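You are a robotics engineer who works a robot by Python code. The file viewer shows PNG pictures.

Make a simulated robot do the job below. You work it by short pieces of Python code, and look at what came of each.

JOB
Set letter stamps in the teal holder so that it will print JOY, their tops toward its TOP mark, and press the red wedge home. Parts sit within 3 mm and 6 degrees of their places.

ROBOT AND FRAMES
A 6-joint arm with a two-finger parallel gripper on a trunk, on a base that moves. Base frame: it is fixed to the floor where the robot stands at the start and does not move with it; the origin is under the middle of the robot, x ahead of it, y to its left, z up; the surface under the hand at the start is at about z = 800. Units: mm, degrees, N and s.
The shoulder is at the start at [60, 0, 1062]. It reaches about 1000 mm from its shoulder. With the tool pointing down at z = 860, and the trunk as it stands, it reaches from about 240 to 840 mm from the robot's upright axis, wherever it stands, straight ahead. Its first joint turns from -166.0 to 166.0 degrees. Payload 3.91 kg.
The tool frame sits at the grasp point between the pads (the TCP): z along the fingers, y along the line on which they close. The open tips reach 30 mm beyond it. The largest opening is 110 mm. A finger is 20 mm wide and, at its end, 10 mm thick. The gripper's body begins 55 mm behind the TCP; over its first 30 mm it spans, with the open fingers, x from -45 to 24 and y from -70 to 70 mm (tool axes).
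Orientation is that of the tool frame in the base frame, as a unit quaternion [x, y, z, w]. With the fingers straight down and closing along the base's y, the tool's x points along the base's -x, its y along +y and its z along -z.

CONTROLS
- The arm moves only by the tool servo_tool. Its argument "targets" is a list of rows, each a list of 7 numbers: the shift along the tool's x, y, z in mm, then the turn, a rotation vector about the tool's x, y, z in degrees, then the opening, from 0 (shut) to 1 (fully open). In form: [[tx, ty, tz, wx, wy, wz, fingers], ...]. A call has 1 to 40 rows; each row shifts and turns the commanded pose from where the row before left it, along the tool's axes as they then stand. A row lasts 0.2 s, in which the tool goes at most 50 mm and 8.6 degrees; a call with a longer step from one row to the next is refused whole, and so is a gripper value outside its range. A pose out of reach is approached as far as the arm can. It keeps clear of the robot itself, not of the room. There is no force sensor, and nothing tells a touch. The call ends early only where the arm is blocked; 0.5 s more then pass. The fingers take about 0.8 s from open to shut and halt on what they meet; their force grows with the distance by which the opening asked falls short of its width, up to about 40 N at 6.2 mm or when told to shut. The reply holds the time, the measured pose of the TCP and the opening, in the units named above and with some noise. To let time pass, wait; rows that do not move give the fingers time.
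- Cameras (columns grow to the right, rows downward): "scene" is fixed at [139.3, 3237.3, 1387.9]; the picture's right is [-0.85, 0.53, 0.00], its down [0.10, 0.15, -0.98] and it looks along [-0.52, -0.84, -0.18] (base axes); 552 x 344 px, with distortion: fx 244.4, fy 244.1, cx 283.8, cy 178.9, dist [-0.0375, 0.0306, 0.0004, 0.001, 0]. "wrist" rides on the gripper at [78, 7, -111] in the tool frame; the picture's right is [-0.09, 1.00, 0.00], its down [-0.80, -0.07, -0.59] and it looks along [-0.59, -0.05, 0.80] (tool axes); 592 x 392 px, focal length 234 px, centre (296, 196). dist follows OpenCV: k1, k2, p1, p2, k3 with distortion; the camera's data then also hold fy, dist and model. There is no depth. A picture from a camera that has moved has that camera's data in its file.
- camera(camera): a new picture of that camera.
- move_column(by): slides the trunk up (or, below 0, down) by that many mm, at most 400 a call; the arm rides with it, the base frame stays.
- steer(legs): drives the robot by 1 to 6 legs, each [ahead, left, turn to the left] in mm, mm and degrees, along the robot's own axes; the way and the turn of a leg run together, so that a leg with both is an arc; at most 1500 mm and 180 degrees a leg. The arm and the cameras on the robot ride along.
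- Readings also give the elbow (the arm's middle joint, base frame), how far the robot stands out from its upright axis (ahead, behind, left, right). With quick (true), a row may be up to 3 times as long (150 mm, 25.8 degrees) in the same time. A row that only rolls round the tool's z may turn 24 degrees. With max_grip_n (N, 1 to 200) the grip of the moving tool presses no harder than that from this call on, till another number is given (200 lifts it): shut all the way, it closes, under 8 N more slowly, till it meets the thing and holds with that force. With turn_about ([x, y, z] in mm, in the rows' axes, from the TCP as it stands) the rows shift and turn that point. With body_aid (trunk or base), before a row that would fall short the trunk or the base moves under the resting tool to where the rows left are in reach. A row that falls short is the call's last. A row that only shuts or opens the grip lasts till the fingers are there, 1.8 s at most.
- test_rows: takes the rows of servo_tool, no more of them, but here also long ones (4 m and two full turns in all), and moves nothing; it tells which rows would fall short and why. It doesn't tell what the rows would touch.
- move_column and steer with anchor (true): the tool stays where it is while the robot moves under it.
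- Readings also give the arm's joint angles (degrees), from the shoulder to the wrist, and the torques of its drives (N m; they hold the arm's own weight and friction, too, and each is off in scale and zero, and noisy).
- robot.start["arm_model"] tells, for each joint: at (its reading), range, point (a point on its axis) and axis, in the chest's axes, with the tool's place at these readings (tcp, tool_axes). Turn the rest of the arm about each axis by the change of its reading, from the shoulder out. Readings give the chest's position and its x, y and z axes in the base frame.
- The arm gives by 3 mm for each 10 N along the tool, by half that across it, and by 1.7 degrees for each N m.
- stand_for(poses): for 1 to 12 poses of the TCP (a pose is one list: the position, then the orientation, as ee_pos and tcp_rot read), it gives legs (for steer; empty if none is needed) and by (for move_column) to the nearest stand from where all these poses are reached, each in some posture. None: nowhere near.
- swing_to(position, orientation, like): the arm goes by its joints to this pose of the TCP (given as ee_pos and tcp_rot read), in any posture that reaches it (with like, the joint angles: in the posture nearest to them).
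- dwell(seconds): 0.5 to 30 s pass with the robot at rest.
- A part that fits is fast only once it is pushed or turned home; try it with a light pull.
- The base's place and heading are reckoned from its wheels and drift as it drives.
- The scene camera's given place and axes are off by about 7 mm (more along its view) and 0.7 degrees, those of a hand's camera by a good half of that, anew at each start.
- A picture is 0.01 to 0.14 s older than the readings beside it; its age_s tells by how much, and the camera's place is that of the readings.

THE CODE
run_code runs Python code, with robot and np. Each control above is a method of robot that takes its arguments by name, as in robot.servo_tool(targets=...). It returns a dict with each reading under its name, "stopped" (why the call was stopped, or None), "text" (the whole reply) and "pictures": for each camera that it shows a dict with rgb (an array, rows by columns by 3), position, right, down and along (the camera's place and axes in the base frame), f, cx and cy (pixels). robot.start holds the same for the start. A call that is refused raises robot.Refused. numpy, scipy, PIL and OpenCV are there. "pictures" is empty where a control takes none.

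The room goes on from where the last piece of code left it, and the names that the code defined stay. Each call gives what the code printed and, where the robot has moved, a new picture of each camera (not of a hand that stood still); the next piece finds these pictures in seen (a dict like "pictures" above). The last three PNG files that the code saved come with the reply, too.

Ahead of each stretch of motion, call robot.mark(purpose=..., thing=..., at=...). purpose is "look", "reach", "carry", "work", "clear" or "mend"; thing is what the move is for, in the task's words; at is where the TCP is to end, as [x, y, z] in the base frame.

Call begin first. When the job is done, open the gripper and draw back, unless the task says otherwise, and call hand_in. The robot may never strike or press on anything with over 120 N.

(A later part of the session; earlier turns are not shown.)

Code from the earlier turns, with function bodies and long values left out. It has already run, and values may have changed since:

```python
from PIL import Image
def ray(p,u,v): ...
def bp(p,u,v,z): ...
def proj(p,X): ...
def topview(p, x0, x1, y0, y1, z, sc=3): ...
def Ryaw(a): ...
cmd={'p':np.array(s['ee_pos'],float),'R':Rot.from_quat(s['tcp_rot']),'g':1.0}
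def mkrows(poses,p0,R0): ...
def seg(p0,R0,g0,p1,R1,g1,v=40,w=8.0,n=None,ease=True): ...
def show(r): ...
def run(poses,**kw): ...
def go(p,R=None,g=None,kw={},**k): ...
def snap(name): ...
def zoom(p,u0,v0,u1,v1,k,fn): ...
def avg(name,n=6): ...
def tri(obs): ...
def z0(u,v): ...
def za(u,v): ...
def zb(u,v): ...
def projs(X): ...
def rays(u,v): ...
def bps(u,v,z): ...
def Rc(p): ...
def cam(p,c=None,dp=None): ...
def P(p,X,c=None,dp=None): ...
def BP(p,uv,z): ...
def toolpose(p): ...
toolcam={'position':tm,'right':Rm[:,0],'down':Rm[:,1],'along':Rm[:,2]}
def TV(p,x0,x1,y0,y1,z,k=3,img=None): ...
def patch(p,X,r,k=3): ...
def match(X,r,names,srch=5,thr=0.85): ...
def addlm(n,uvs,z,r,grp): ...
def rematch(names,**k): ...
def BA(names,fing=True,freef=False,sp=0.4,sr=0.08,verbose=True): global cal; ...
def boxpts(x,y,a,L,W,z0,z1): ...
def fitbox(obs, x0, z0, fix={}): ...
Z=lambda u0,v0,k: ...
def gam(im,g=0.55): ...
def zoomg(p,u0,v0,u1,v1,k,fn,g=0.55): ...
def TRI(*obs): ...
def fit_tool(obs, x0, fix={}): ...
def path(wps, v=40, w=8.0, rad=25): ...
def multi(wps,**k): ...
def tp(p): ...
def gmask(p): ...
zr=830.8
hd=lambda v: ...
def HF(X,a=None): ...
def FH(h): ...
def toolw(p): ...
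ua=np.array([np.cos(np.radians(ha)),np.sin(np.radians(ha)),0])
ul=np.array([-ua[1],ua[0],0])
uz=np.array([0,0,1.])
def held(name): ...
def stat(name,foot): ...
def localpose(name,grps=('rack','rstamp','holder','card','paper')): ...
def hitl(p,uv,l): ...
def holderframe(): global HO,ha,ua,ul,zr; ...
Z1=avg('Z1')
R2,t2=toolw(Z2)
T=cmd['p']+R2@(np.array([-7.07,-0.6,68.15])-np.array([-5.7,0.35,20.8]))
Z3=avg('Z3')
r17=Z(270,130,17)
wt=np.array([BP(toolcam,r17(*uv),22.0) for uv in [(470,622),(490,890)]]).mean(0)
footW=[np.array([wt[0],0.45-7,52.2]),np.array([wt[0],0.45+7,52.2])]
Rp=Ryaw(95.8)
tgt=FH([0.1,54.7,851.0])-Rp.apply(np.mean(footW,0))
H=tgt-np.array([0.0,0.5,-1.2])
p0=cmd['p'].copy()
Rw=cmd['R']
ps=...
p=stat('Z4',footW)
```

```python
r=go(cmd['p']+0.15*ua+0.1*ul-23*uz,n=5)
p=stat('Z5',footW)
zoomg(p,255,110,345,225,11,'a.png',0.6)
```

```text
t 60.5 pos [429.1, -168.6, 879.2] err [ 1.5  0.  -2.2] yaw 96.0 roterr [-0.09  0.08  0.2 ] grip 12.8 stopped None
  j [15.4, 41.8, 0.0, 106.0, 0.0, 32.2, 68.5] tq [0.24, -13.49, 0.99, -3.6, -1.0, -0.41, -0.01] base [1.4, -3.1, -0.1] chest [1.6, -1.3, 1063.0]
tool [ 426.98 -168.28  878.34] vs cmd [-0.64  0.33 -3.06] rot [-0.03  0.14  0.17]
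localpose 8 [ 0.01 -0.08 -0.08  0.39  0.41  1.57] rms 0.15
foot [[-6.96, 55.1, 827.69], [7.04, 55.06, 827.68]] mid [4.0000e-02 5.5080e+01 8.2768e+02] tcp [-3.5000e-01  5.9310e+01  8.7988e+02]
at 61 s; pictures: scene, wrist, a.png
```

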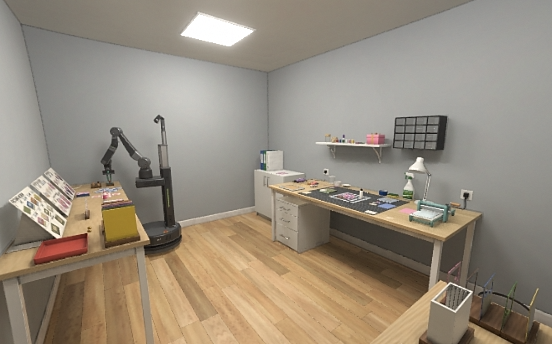

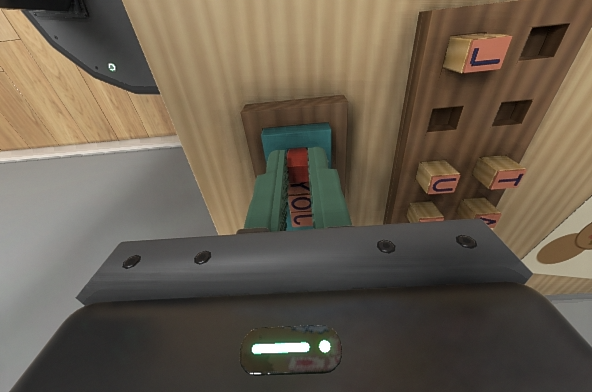

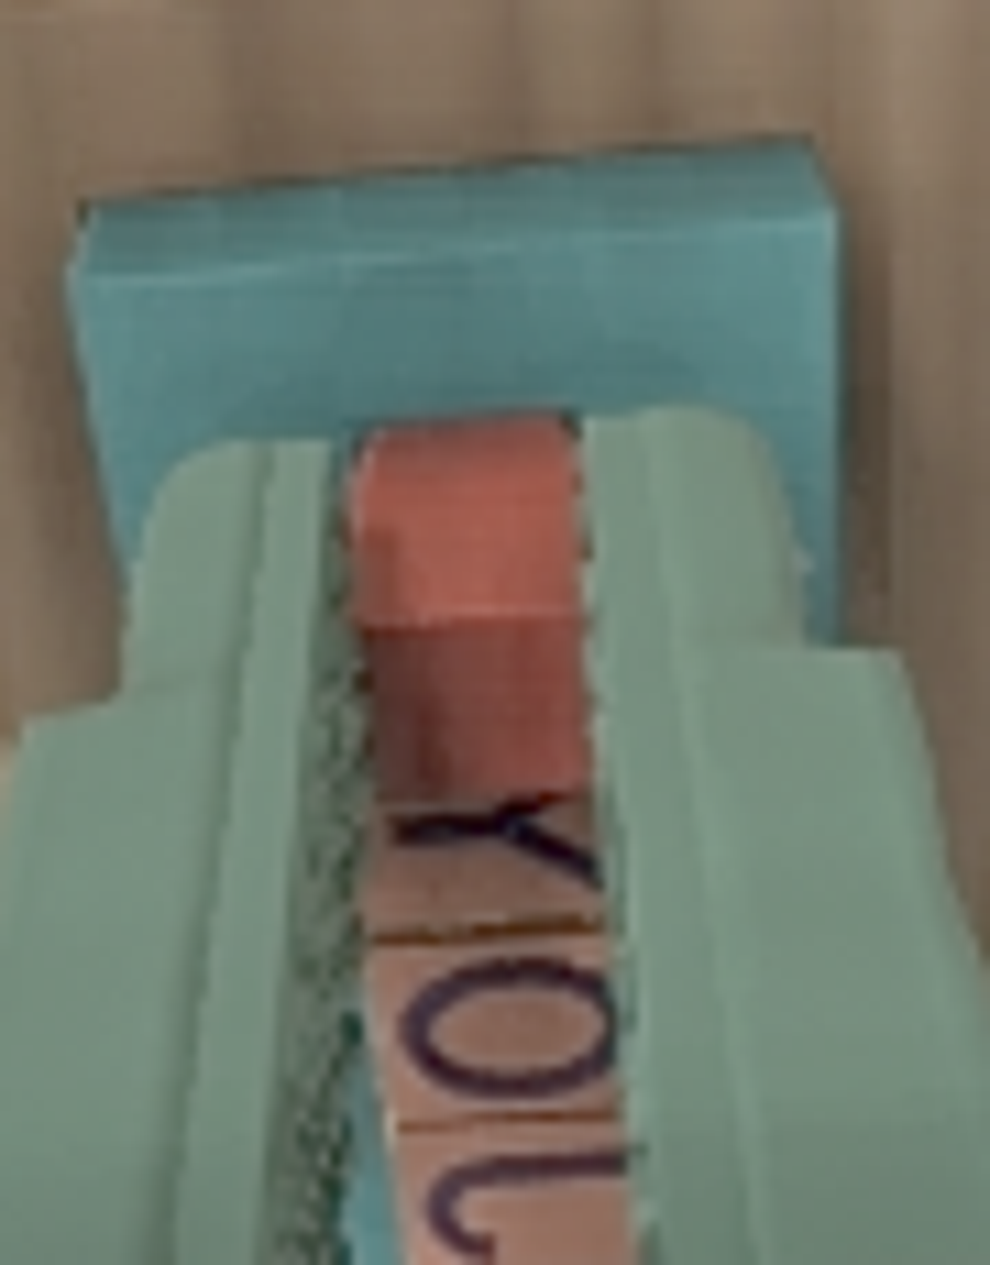

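```python
robot.mark(purpose='work',thing='red wedge',at=[cmd['p'][0],cmd['p'][1],866])
r=go(cmd['p']-9*uz,n=3)
p=stat('Z6',footW)
zoomg(p,255,115,345,230,11,'a.png',0.6)
```

```text
t 61.4 pos [428.3, -168.8, 870.0] err [ 0.7 -0.2 -2.4] yaw 96.0 roterr [-0.09  0.08  0.2 ] grip 12.8 stopped None
  j [15.4, 42.9, 0.0, 106.2, 0.0, 30.9, 68.6] tq [0.15, -13.59, 0.77, -3.49, -0.9, -0.38, 0.13] base [1.4, -3.1, -0.1] chest [1.7, -1.3, 1063.0]
tool [ 426.75 -168.14  870.98] vs cmd [-0.87  0.47 -1.42] rot [-0.06  0.12  0.19]
localpose 7 [-0.01 -0.04 -0.03  0.32  0.65  0.48] rms 0.13
foot [[-7.25, 55.41, 819.28], [6.75, 55.38, 819.26]] mid [-2.5000e-01  5.5400e+01  8.1927e+02] tcp [-6.2000e-01  5.9680e+01  8.7147e+02]
at 61 s; pictures: scene, wrist, a.png
```

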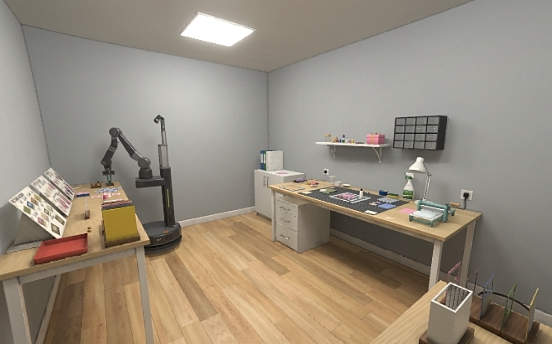

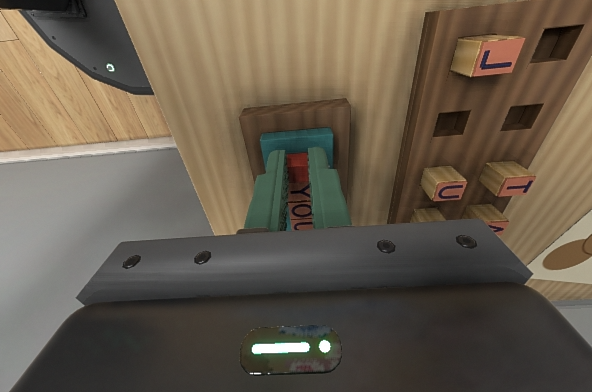

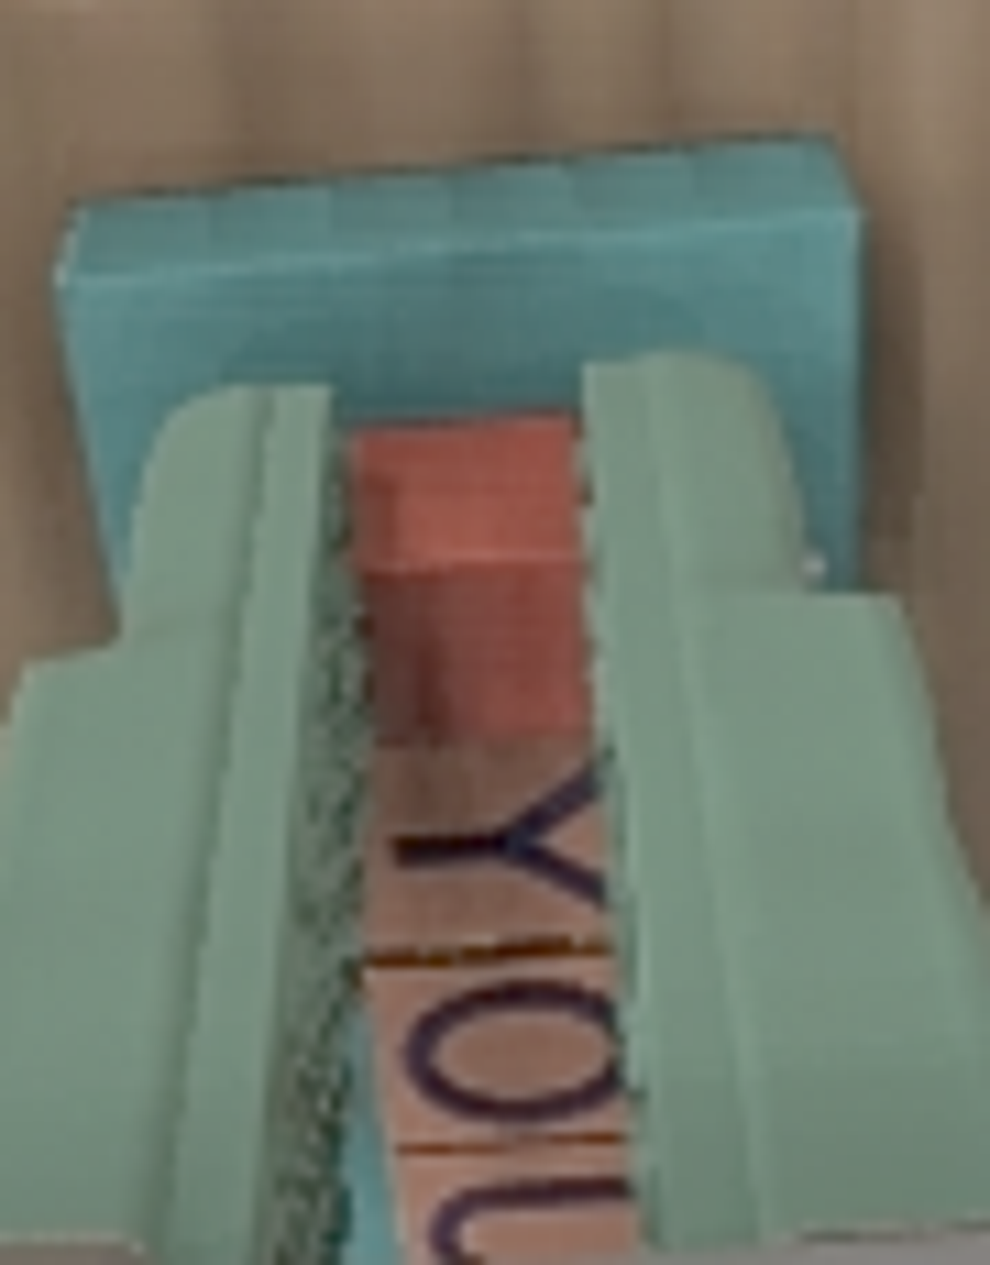

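```python
r=go(cmd['p']-0.3*ul-10*uz,n=4)
p=stat('Z7',footW)
zoomg(p,255,115,345,230,11,'a.png',0.6)
```

```text
t 62.3 pos [427.9, -170.0, 866.7] err [ 0.3 -1.1  4.3] yaw 96.0 roterr [-0.09  0.08  0.2 ] grip 12.8 stopped None
  j [15.4, 43.7, 0.0, 106.0, 0.0, 30.2, 68.6] tq [-0.03, -8.07, 0.33, -1.57, -0.3, -0.74, 0.11] base [1.4, -3.1, -0.1] chest [0.7, -0.9, 1063.4]
tool [ 427.15 -169.    865.85] vs cmd [-0.5  -0.1   3.45] rot [-0.04 -0.02  0.21]
localpose 7 [-0.02 -0.   -0.05  0.27  1.39  0.9 ] rms 0.15
foot [[-6.93, 55.23, 814.59], [7.07, 55.21, 814.6]] mid [7.0000e-02 5.5220e+01 8.1459e+02] tcp [-3.9000e-01  5.9510e+01  8.6679e+02]
at 62 s; pictures: scene, wrist, a.png
```

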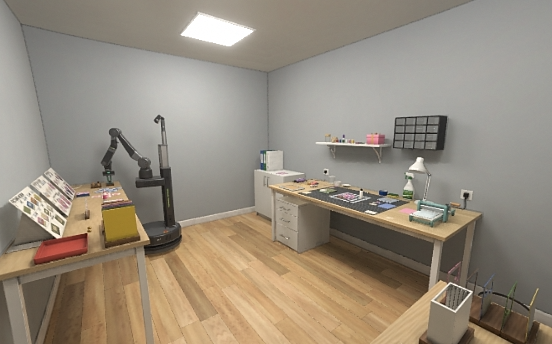

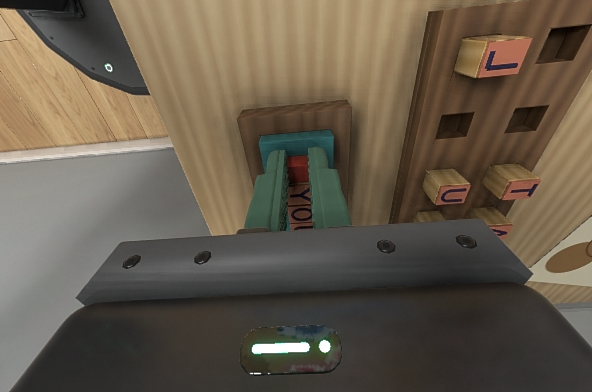

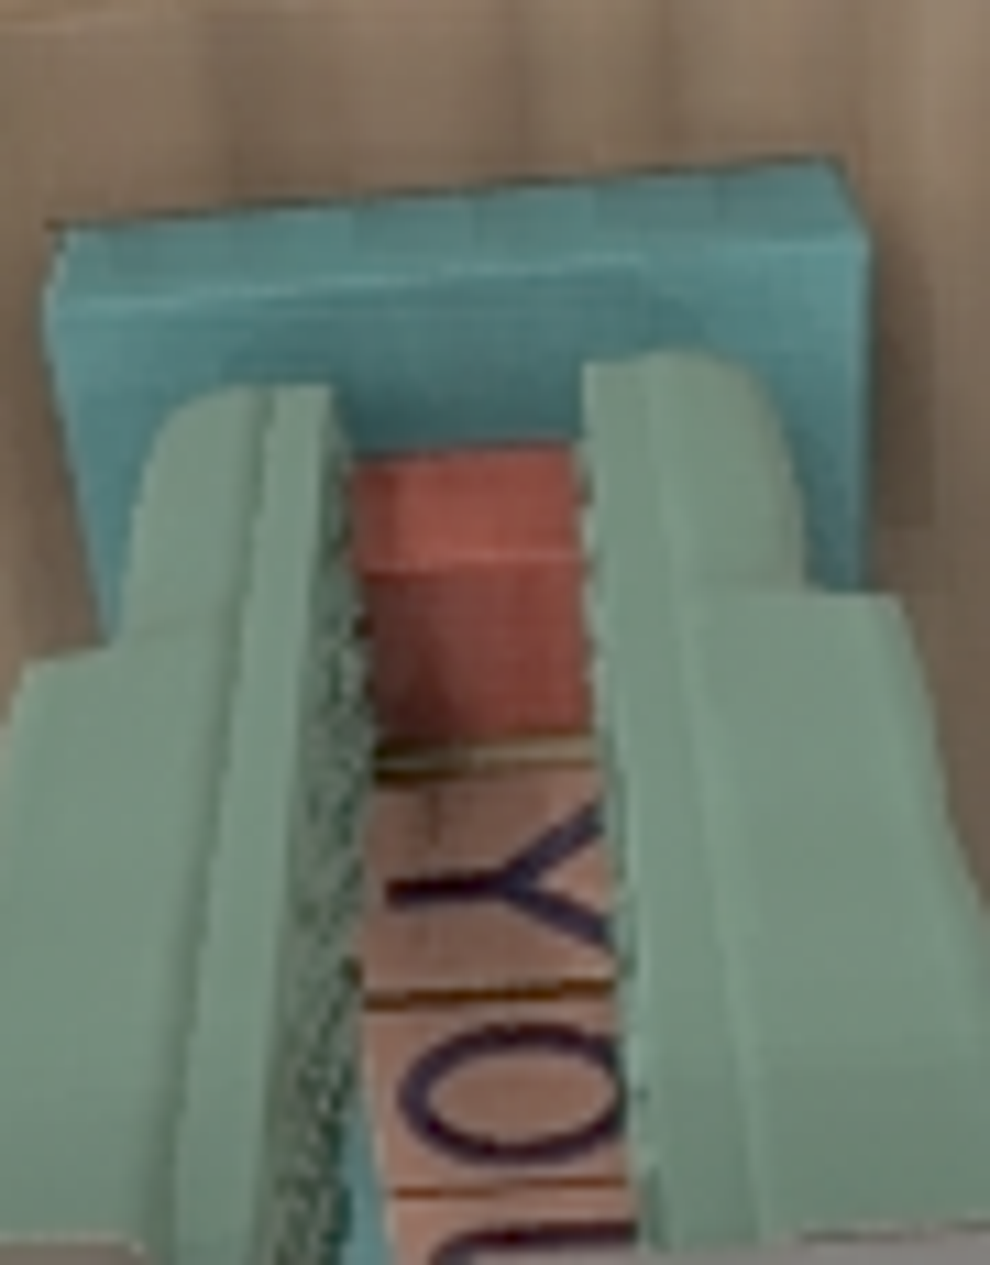

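```python
r=go(cmd['p']-6*uz,n=3)
p=stat('Z8',footW)
zoomg(p,255,115,345,230,11,'a.png',0.6)
```

```text
t 63.1 pos [427.8, -170.2, 866.5] err [ 0.2 -1.3 10.1] yaw 96.0 roterr [-0.08 -0.09  0.2 ] grip 12.8 stopped None
  j [15.5, 43.9, 0.0, 105.9, 0.2, 30.1, 68.3] tq [0.71, -3.67, 0.37, -1.22, -0.25, -1.01, 0.04] base [1.4, -3.0, -0.1] chest [-1.3, -0.0, 1063.4]
tool [ 427.66 -167.02  866.2 ] vs cmd [0.01 1.88 9.8 ] rot [-0.   -0.15  0.26]
localpose 7 [-0.06 -0.01 -0.04 -0.27 -0.67  0.51] rms 0.12
foot [[-6.82, 55.07, 814.57], [7.18, 55.06, 814.61]] mid [1.8000e-01 5.5060e+01 8.1459e+02] tcp [-4.1000e-01  5.9360e+01  8.6679e+02]
at 63 s; pictures: scene, wrist, a.png
```

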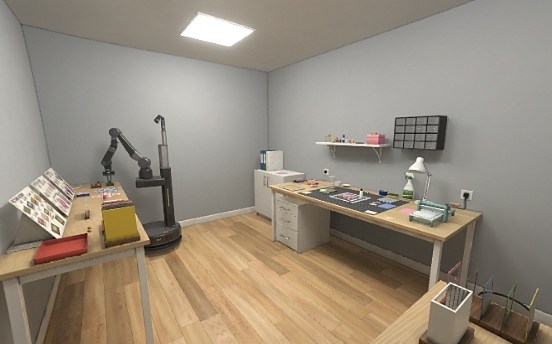

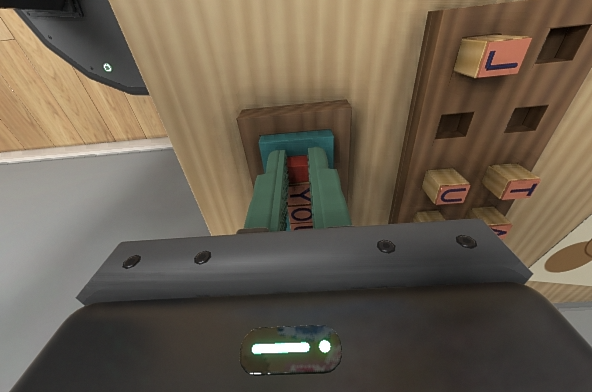

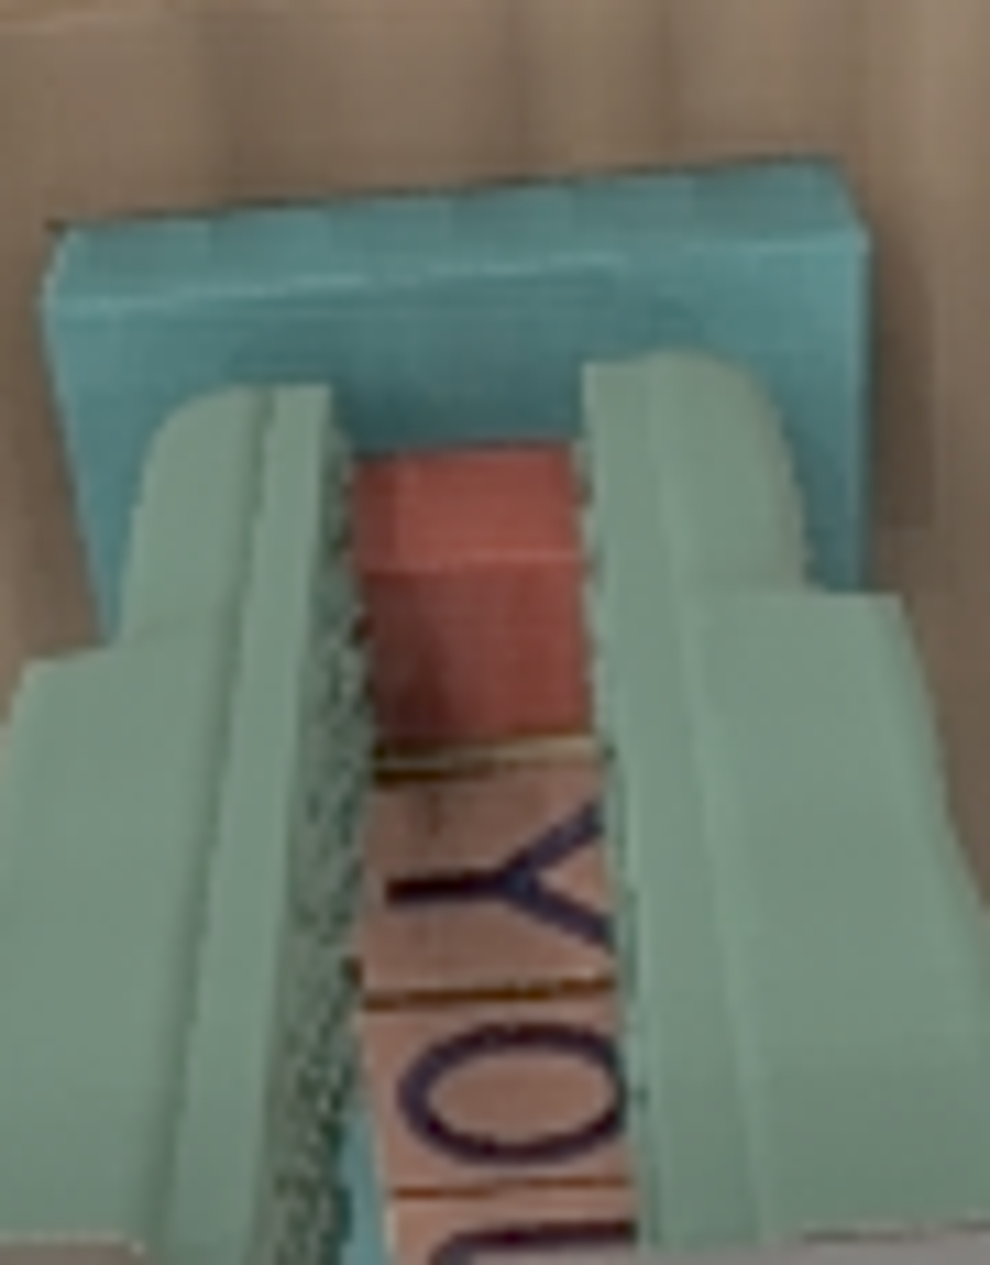

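```python
print(cmd['p'])
r=go(cmd['p']+13.5*uz,n=4)
p=stat('Z9',footW)
zoomg(p,255,115,345,230,11,'a.png',0.6)
```

```text
[ 427.64998938 -168.9064985   856.4       ]
t 64.3 pos [426.9, -170.0, 867.9] err [-0.7 -1.1 -2. ] yaw 96.1 roterr [0.32 0.02 0.28] grip 12.8 stopped None
  j [15.7, 43.4, 0.0, 106.0, 0.6, 30.6, 67.7] tq [0.98, -13.68, 0.94, -3.59, -1.18, -0.36, 0.03] base [1.4, -3.1, -0.1] chest [0.8, -0.0, 1061.1]
tool [ 426.6  -168.16  867.14] vs cmd [-1.05  0.75 -2.76] rot [0.34 0.07 0.31]
localpose 7 [-0.07 -0.02 -0.03  0.26 -0.39  0.83] rms 0.13
foot [[-7.58, 54.54, 815.84], [6.42, 54.55, 815.84]] mid [-5.8000e-01  5.4550e+01  8.1584e+02] tcp [ -1.    58.53 868.06]
at 64 s; pictures: scene, wrist, a.png
```

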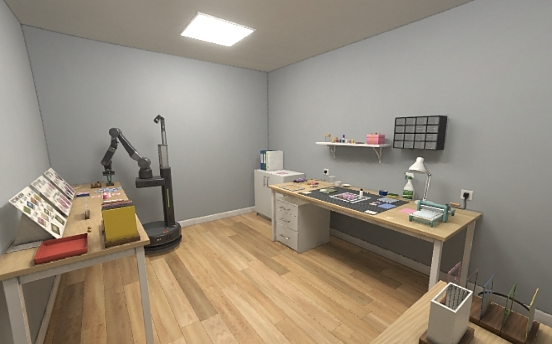

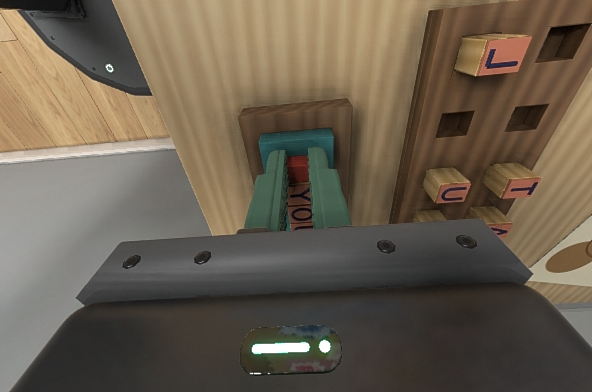

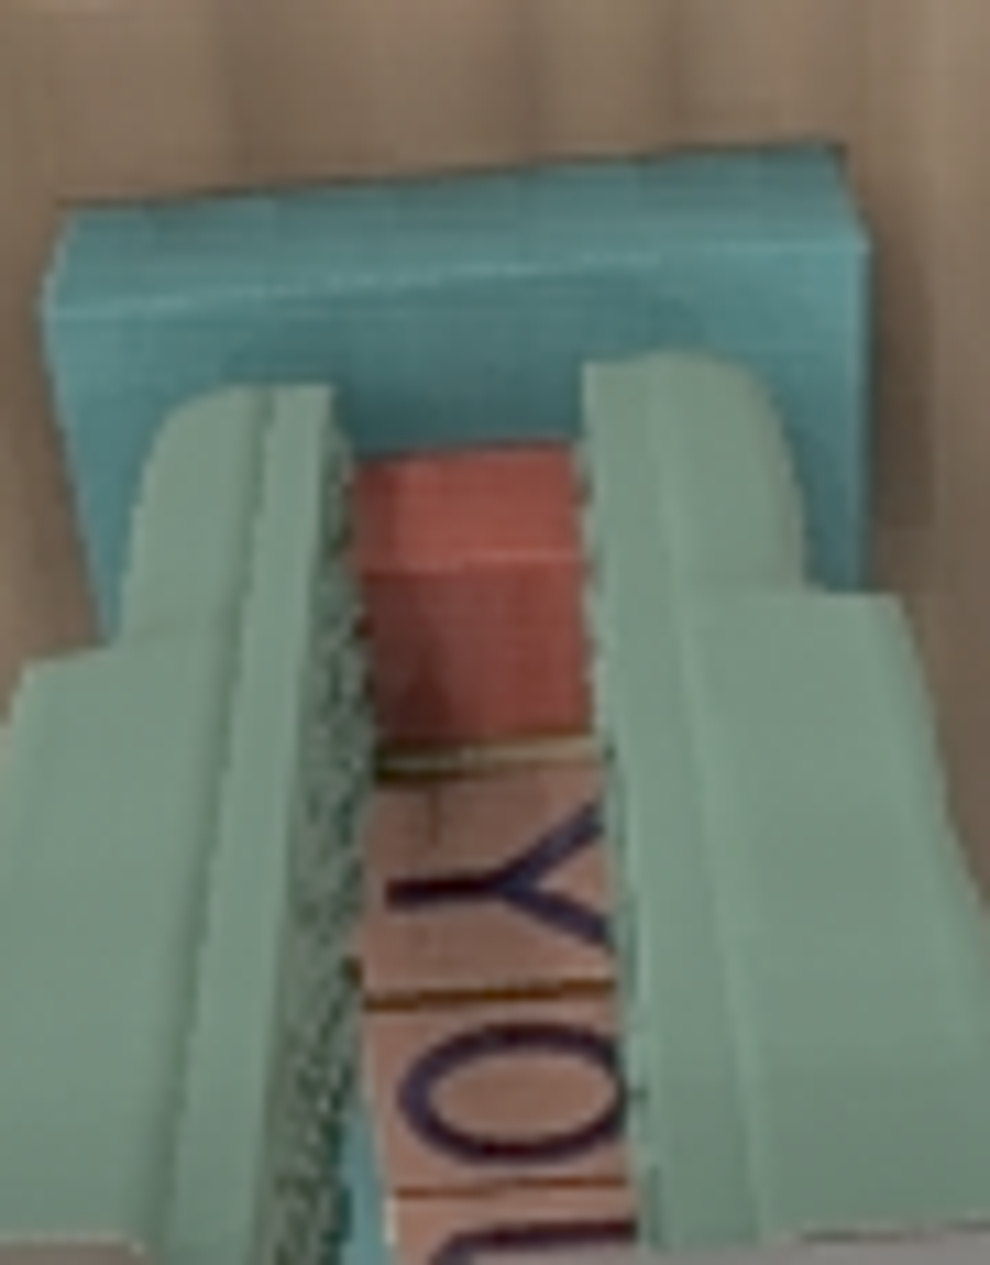

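```python
p0=cmd['p'].copy(); Rp=cmd['R']
p1=p0-2.6*uz
r=run([(p0-1.3*uz,Rp,0),(p1,Rp,0),(p1,Rp,0)])
robot.mark(purpose='clear',thing='red wedge',at=(p1+70*uz+14*ul).tolist())
g_=40/110
r=run([(p1,Rp,g_),(p1,Rp,g_),(p1+5*uz+0.5*ul,Rp,g_),(p1+20*uz+2*ul,Rp,g_),(p1+42*uz+5*ul,Rp,1.0),(p1+60*uz+7*ul,Rp,1.0),(p1+70*uz+8*ul,Rp,1.0)])
```

```text
t 65.0 pos [427.6, -169.7, 866.7] err [-0.  -0.8 -0.6] yaw 96.0 roterr [-0.09  0.08  0.2 ] grip 12.8 stopped None
  j [15.5, 43.6, 0.0, 106.1, -0.1, 30.2, 68.6] tq [0.05, -12.67, 0.83, -3.21, -0.68, -0.51, -0.07] base [1.4, -3.1, -0.1] chest [0.5, -0.1, 1061.4]
t 67.7 pos [427.5, -162.1, 935.8] err [ 0.7 -1.1 -1.5] yaw 96.0 roterr [-0.09  0.08  0.2 ] grip 109.9 stopped None
  j [14.4, 33.8, 0.0, 105.5, 0.0, 40.8, 69.7] tq [-0.18, -11.77, 0.63, -5.08, -1.11, -0.36, 0.02] base [1.4, -3.1, -0.1] chest [0.4, -0.0, 1061.3]
at 68 s; pictures: scene, wrist
```

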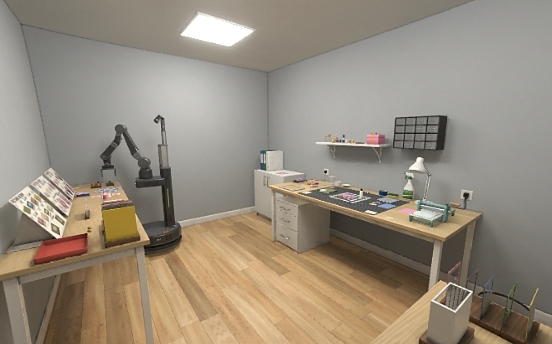

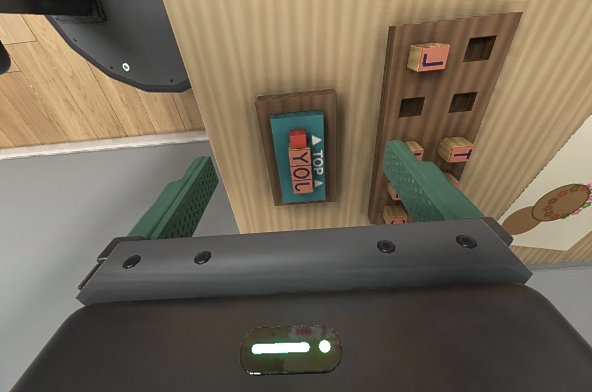

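```python
ZF=avg('ZF'); tp(ZF); localpose('ZF',grps=('rack','rstamp'))
zoomg(ZF,255,85,345,205,11,'a.png',0.7)
im=TV(ZF,390,475,-270,-135,846.7,8); Image.fromarray(np.vstack([im,im[:,::-1]])).save('b.png')
Image.fromarray(np.vstack([gam(TV(q,385,485,-280,-125,zr,6),0.7) for q in (Z1,ZF)])).save('c.png')
```

```text
tool [ 426.36 -160.5   937.32] vs cmd [-0.45  0.45  0.02] rot [-0.09  0.08  0.14]
localpose 6 [ 0.02  0.01 -0.05 -0.08  0.51 -0.17] rms 0.1
at 68 s; pictures: a.png, b.png, c.png
```

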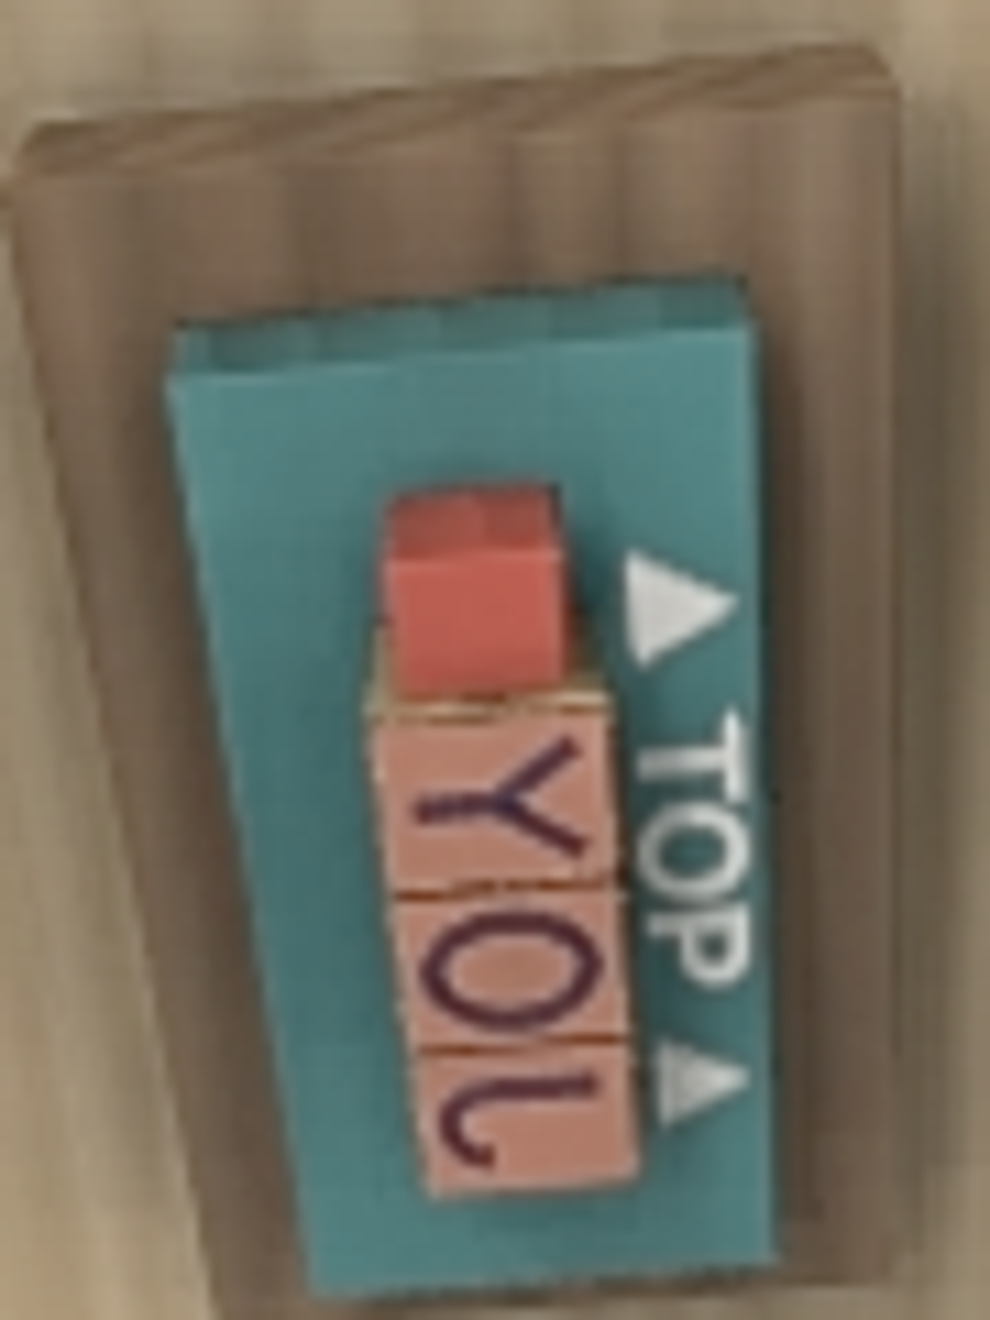

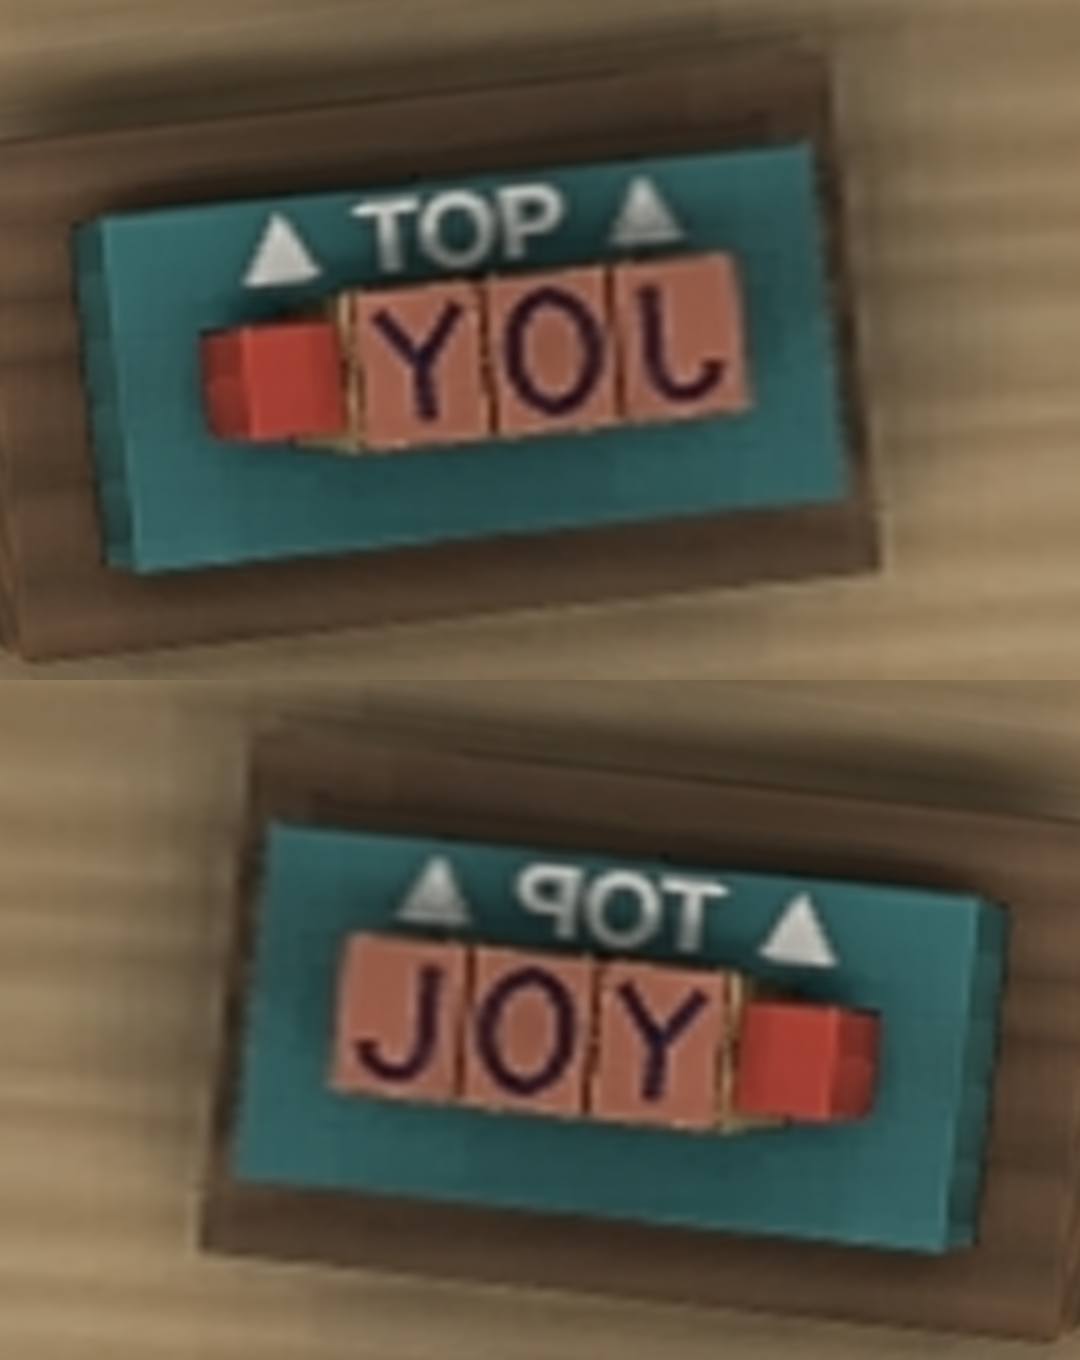

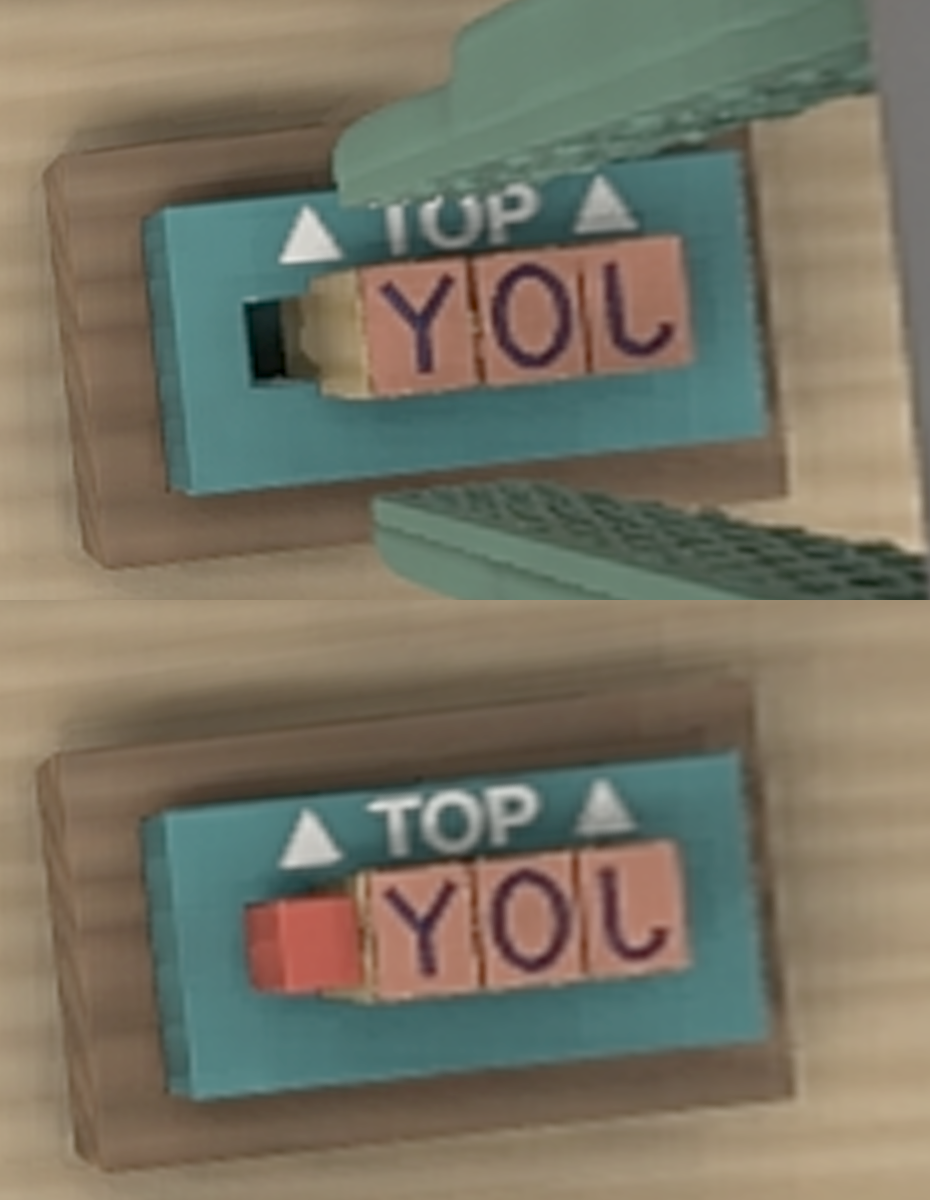

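Request:
hand_in()

```text
Handed in.
```

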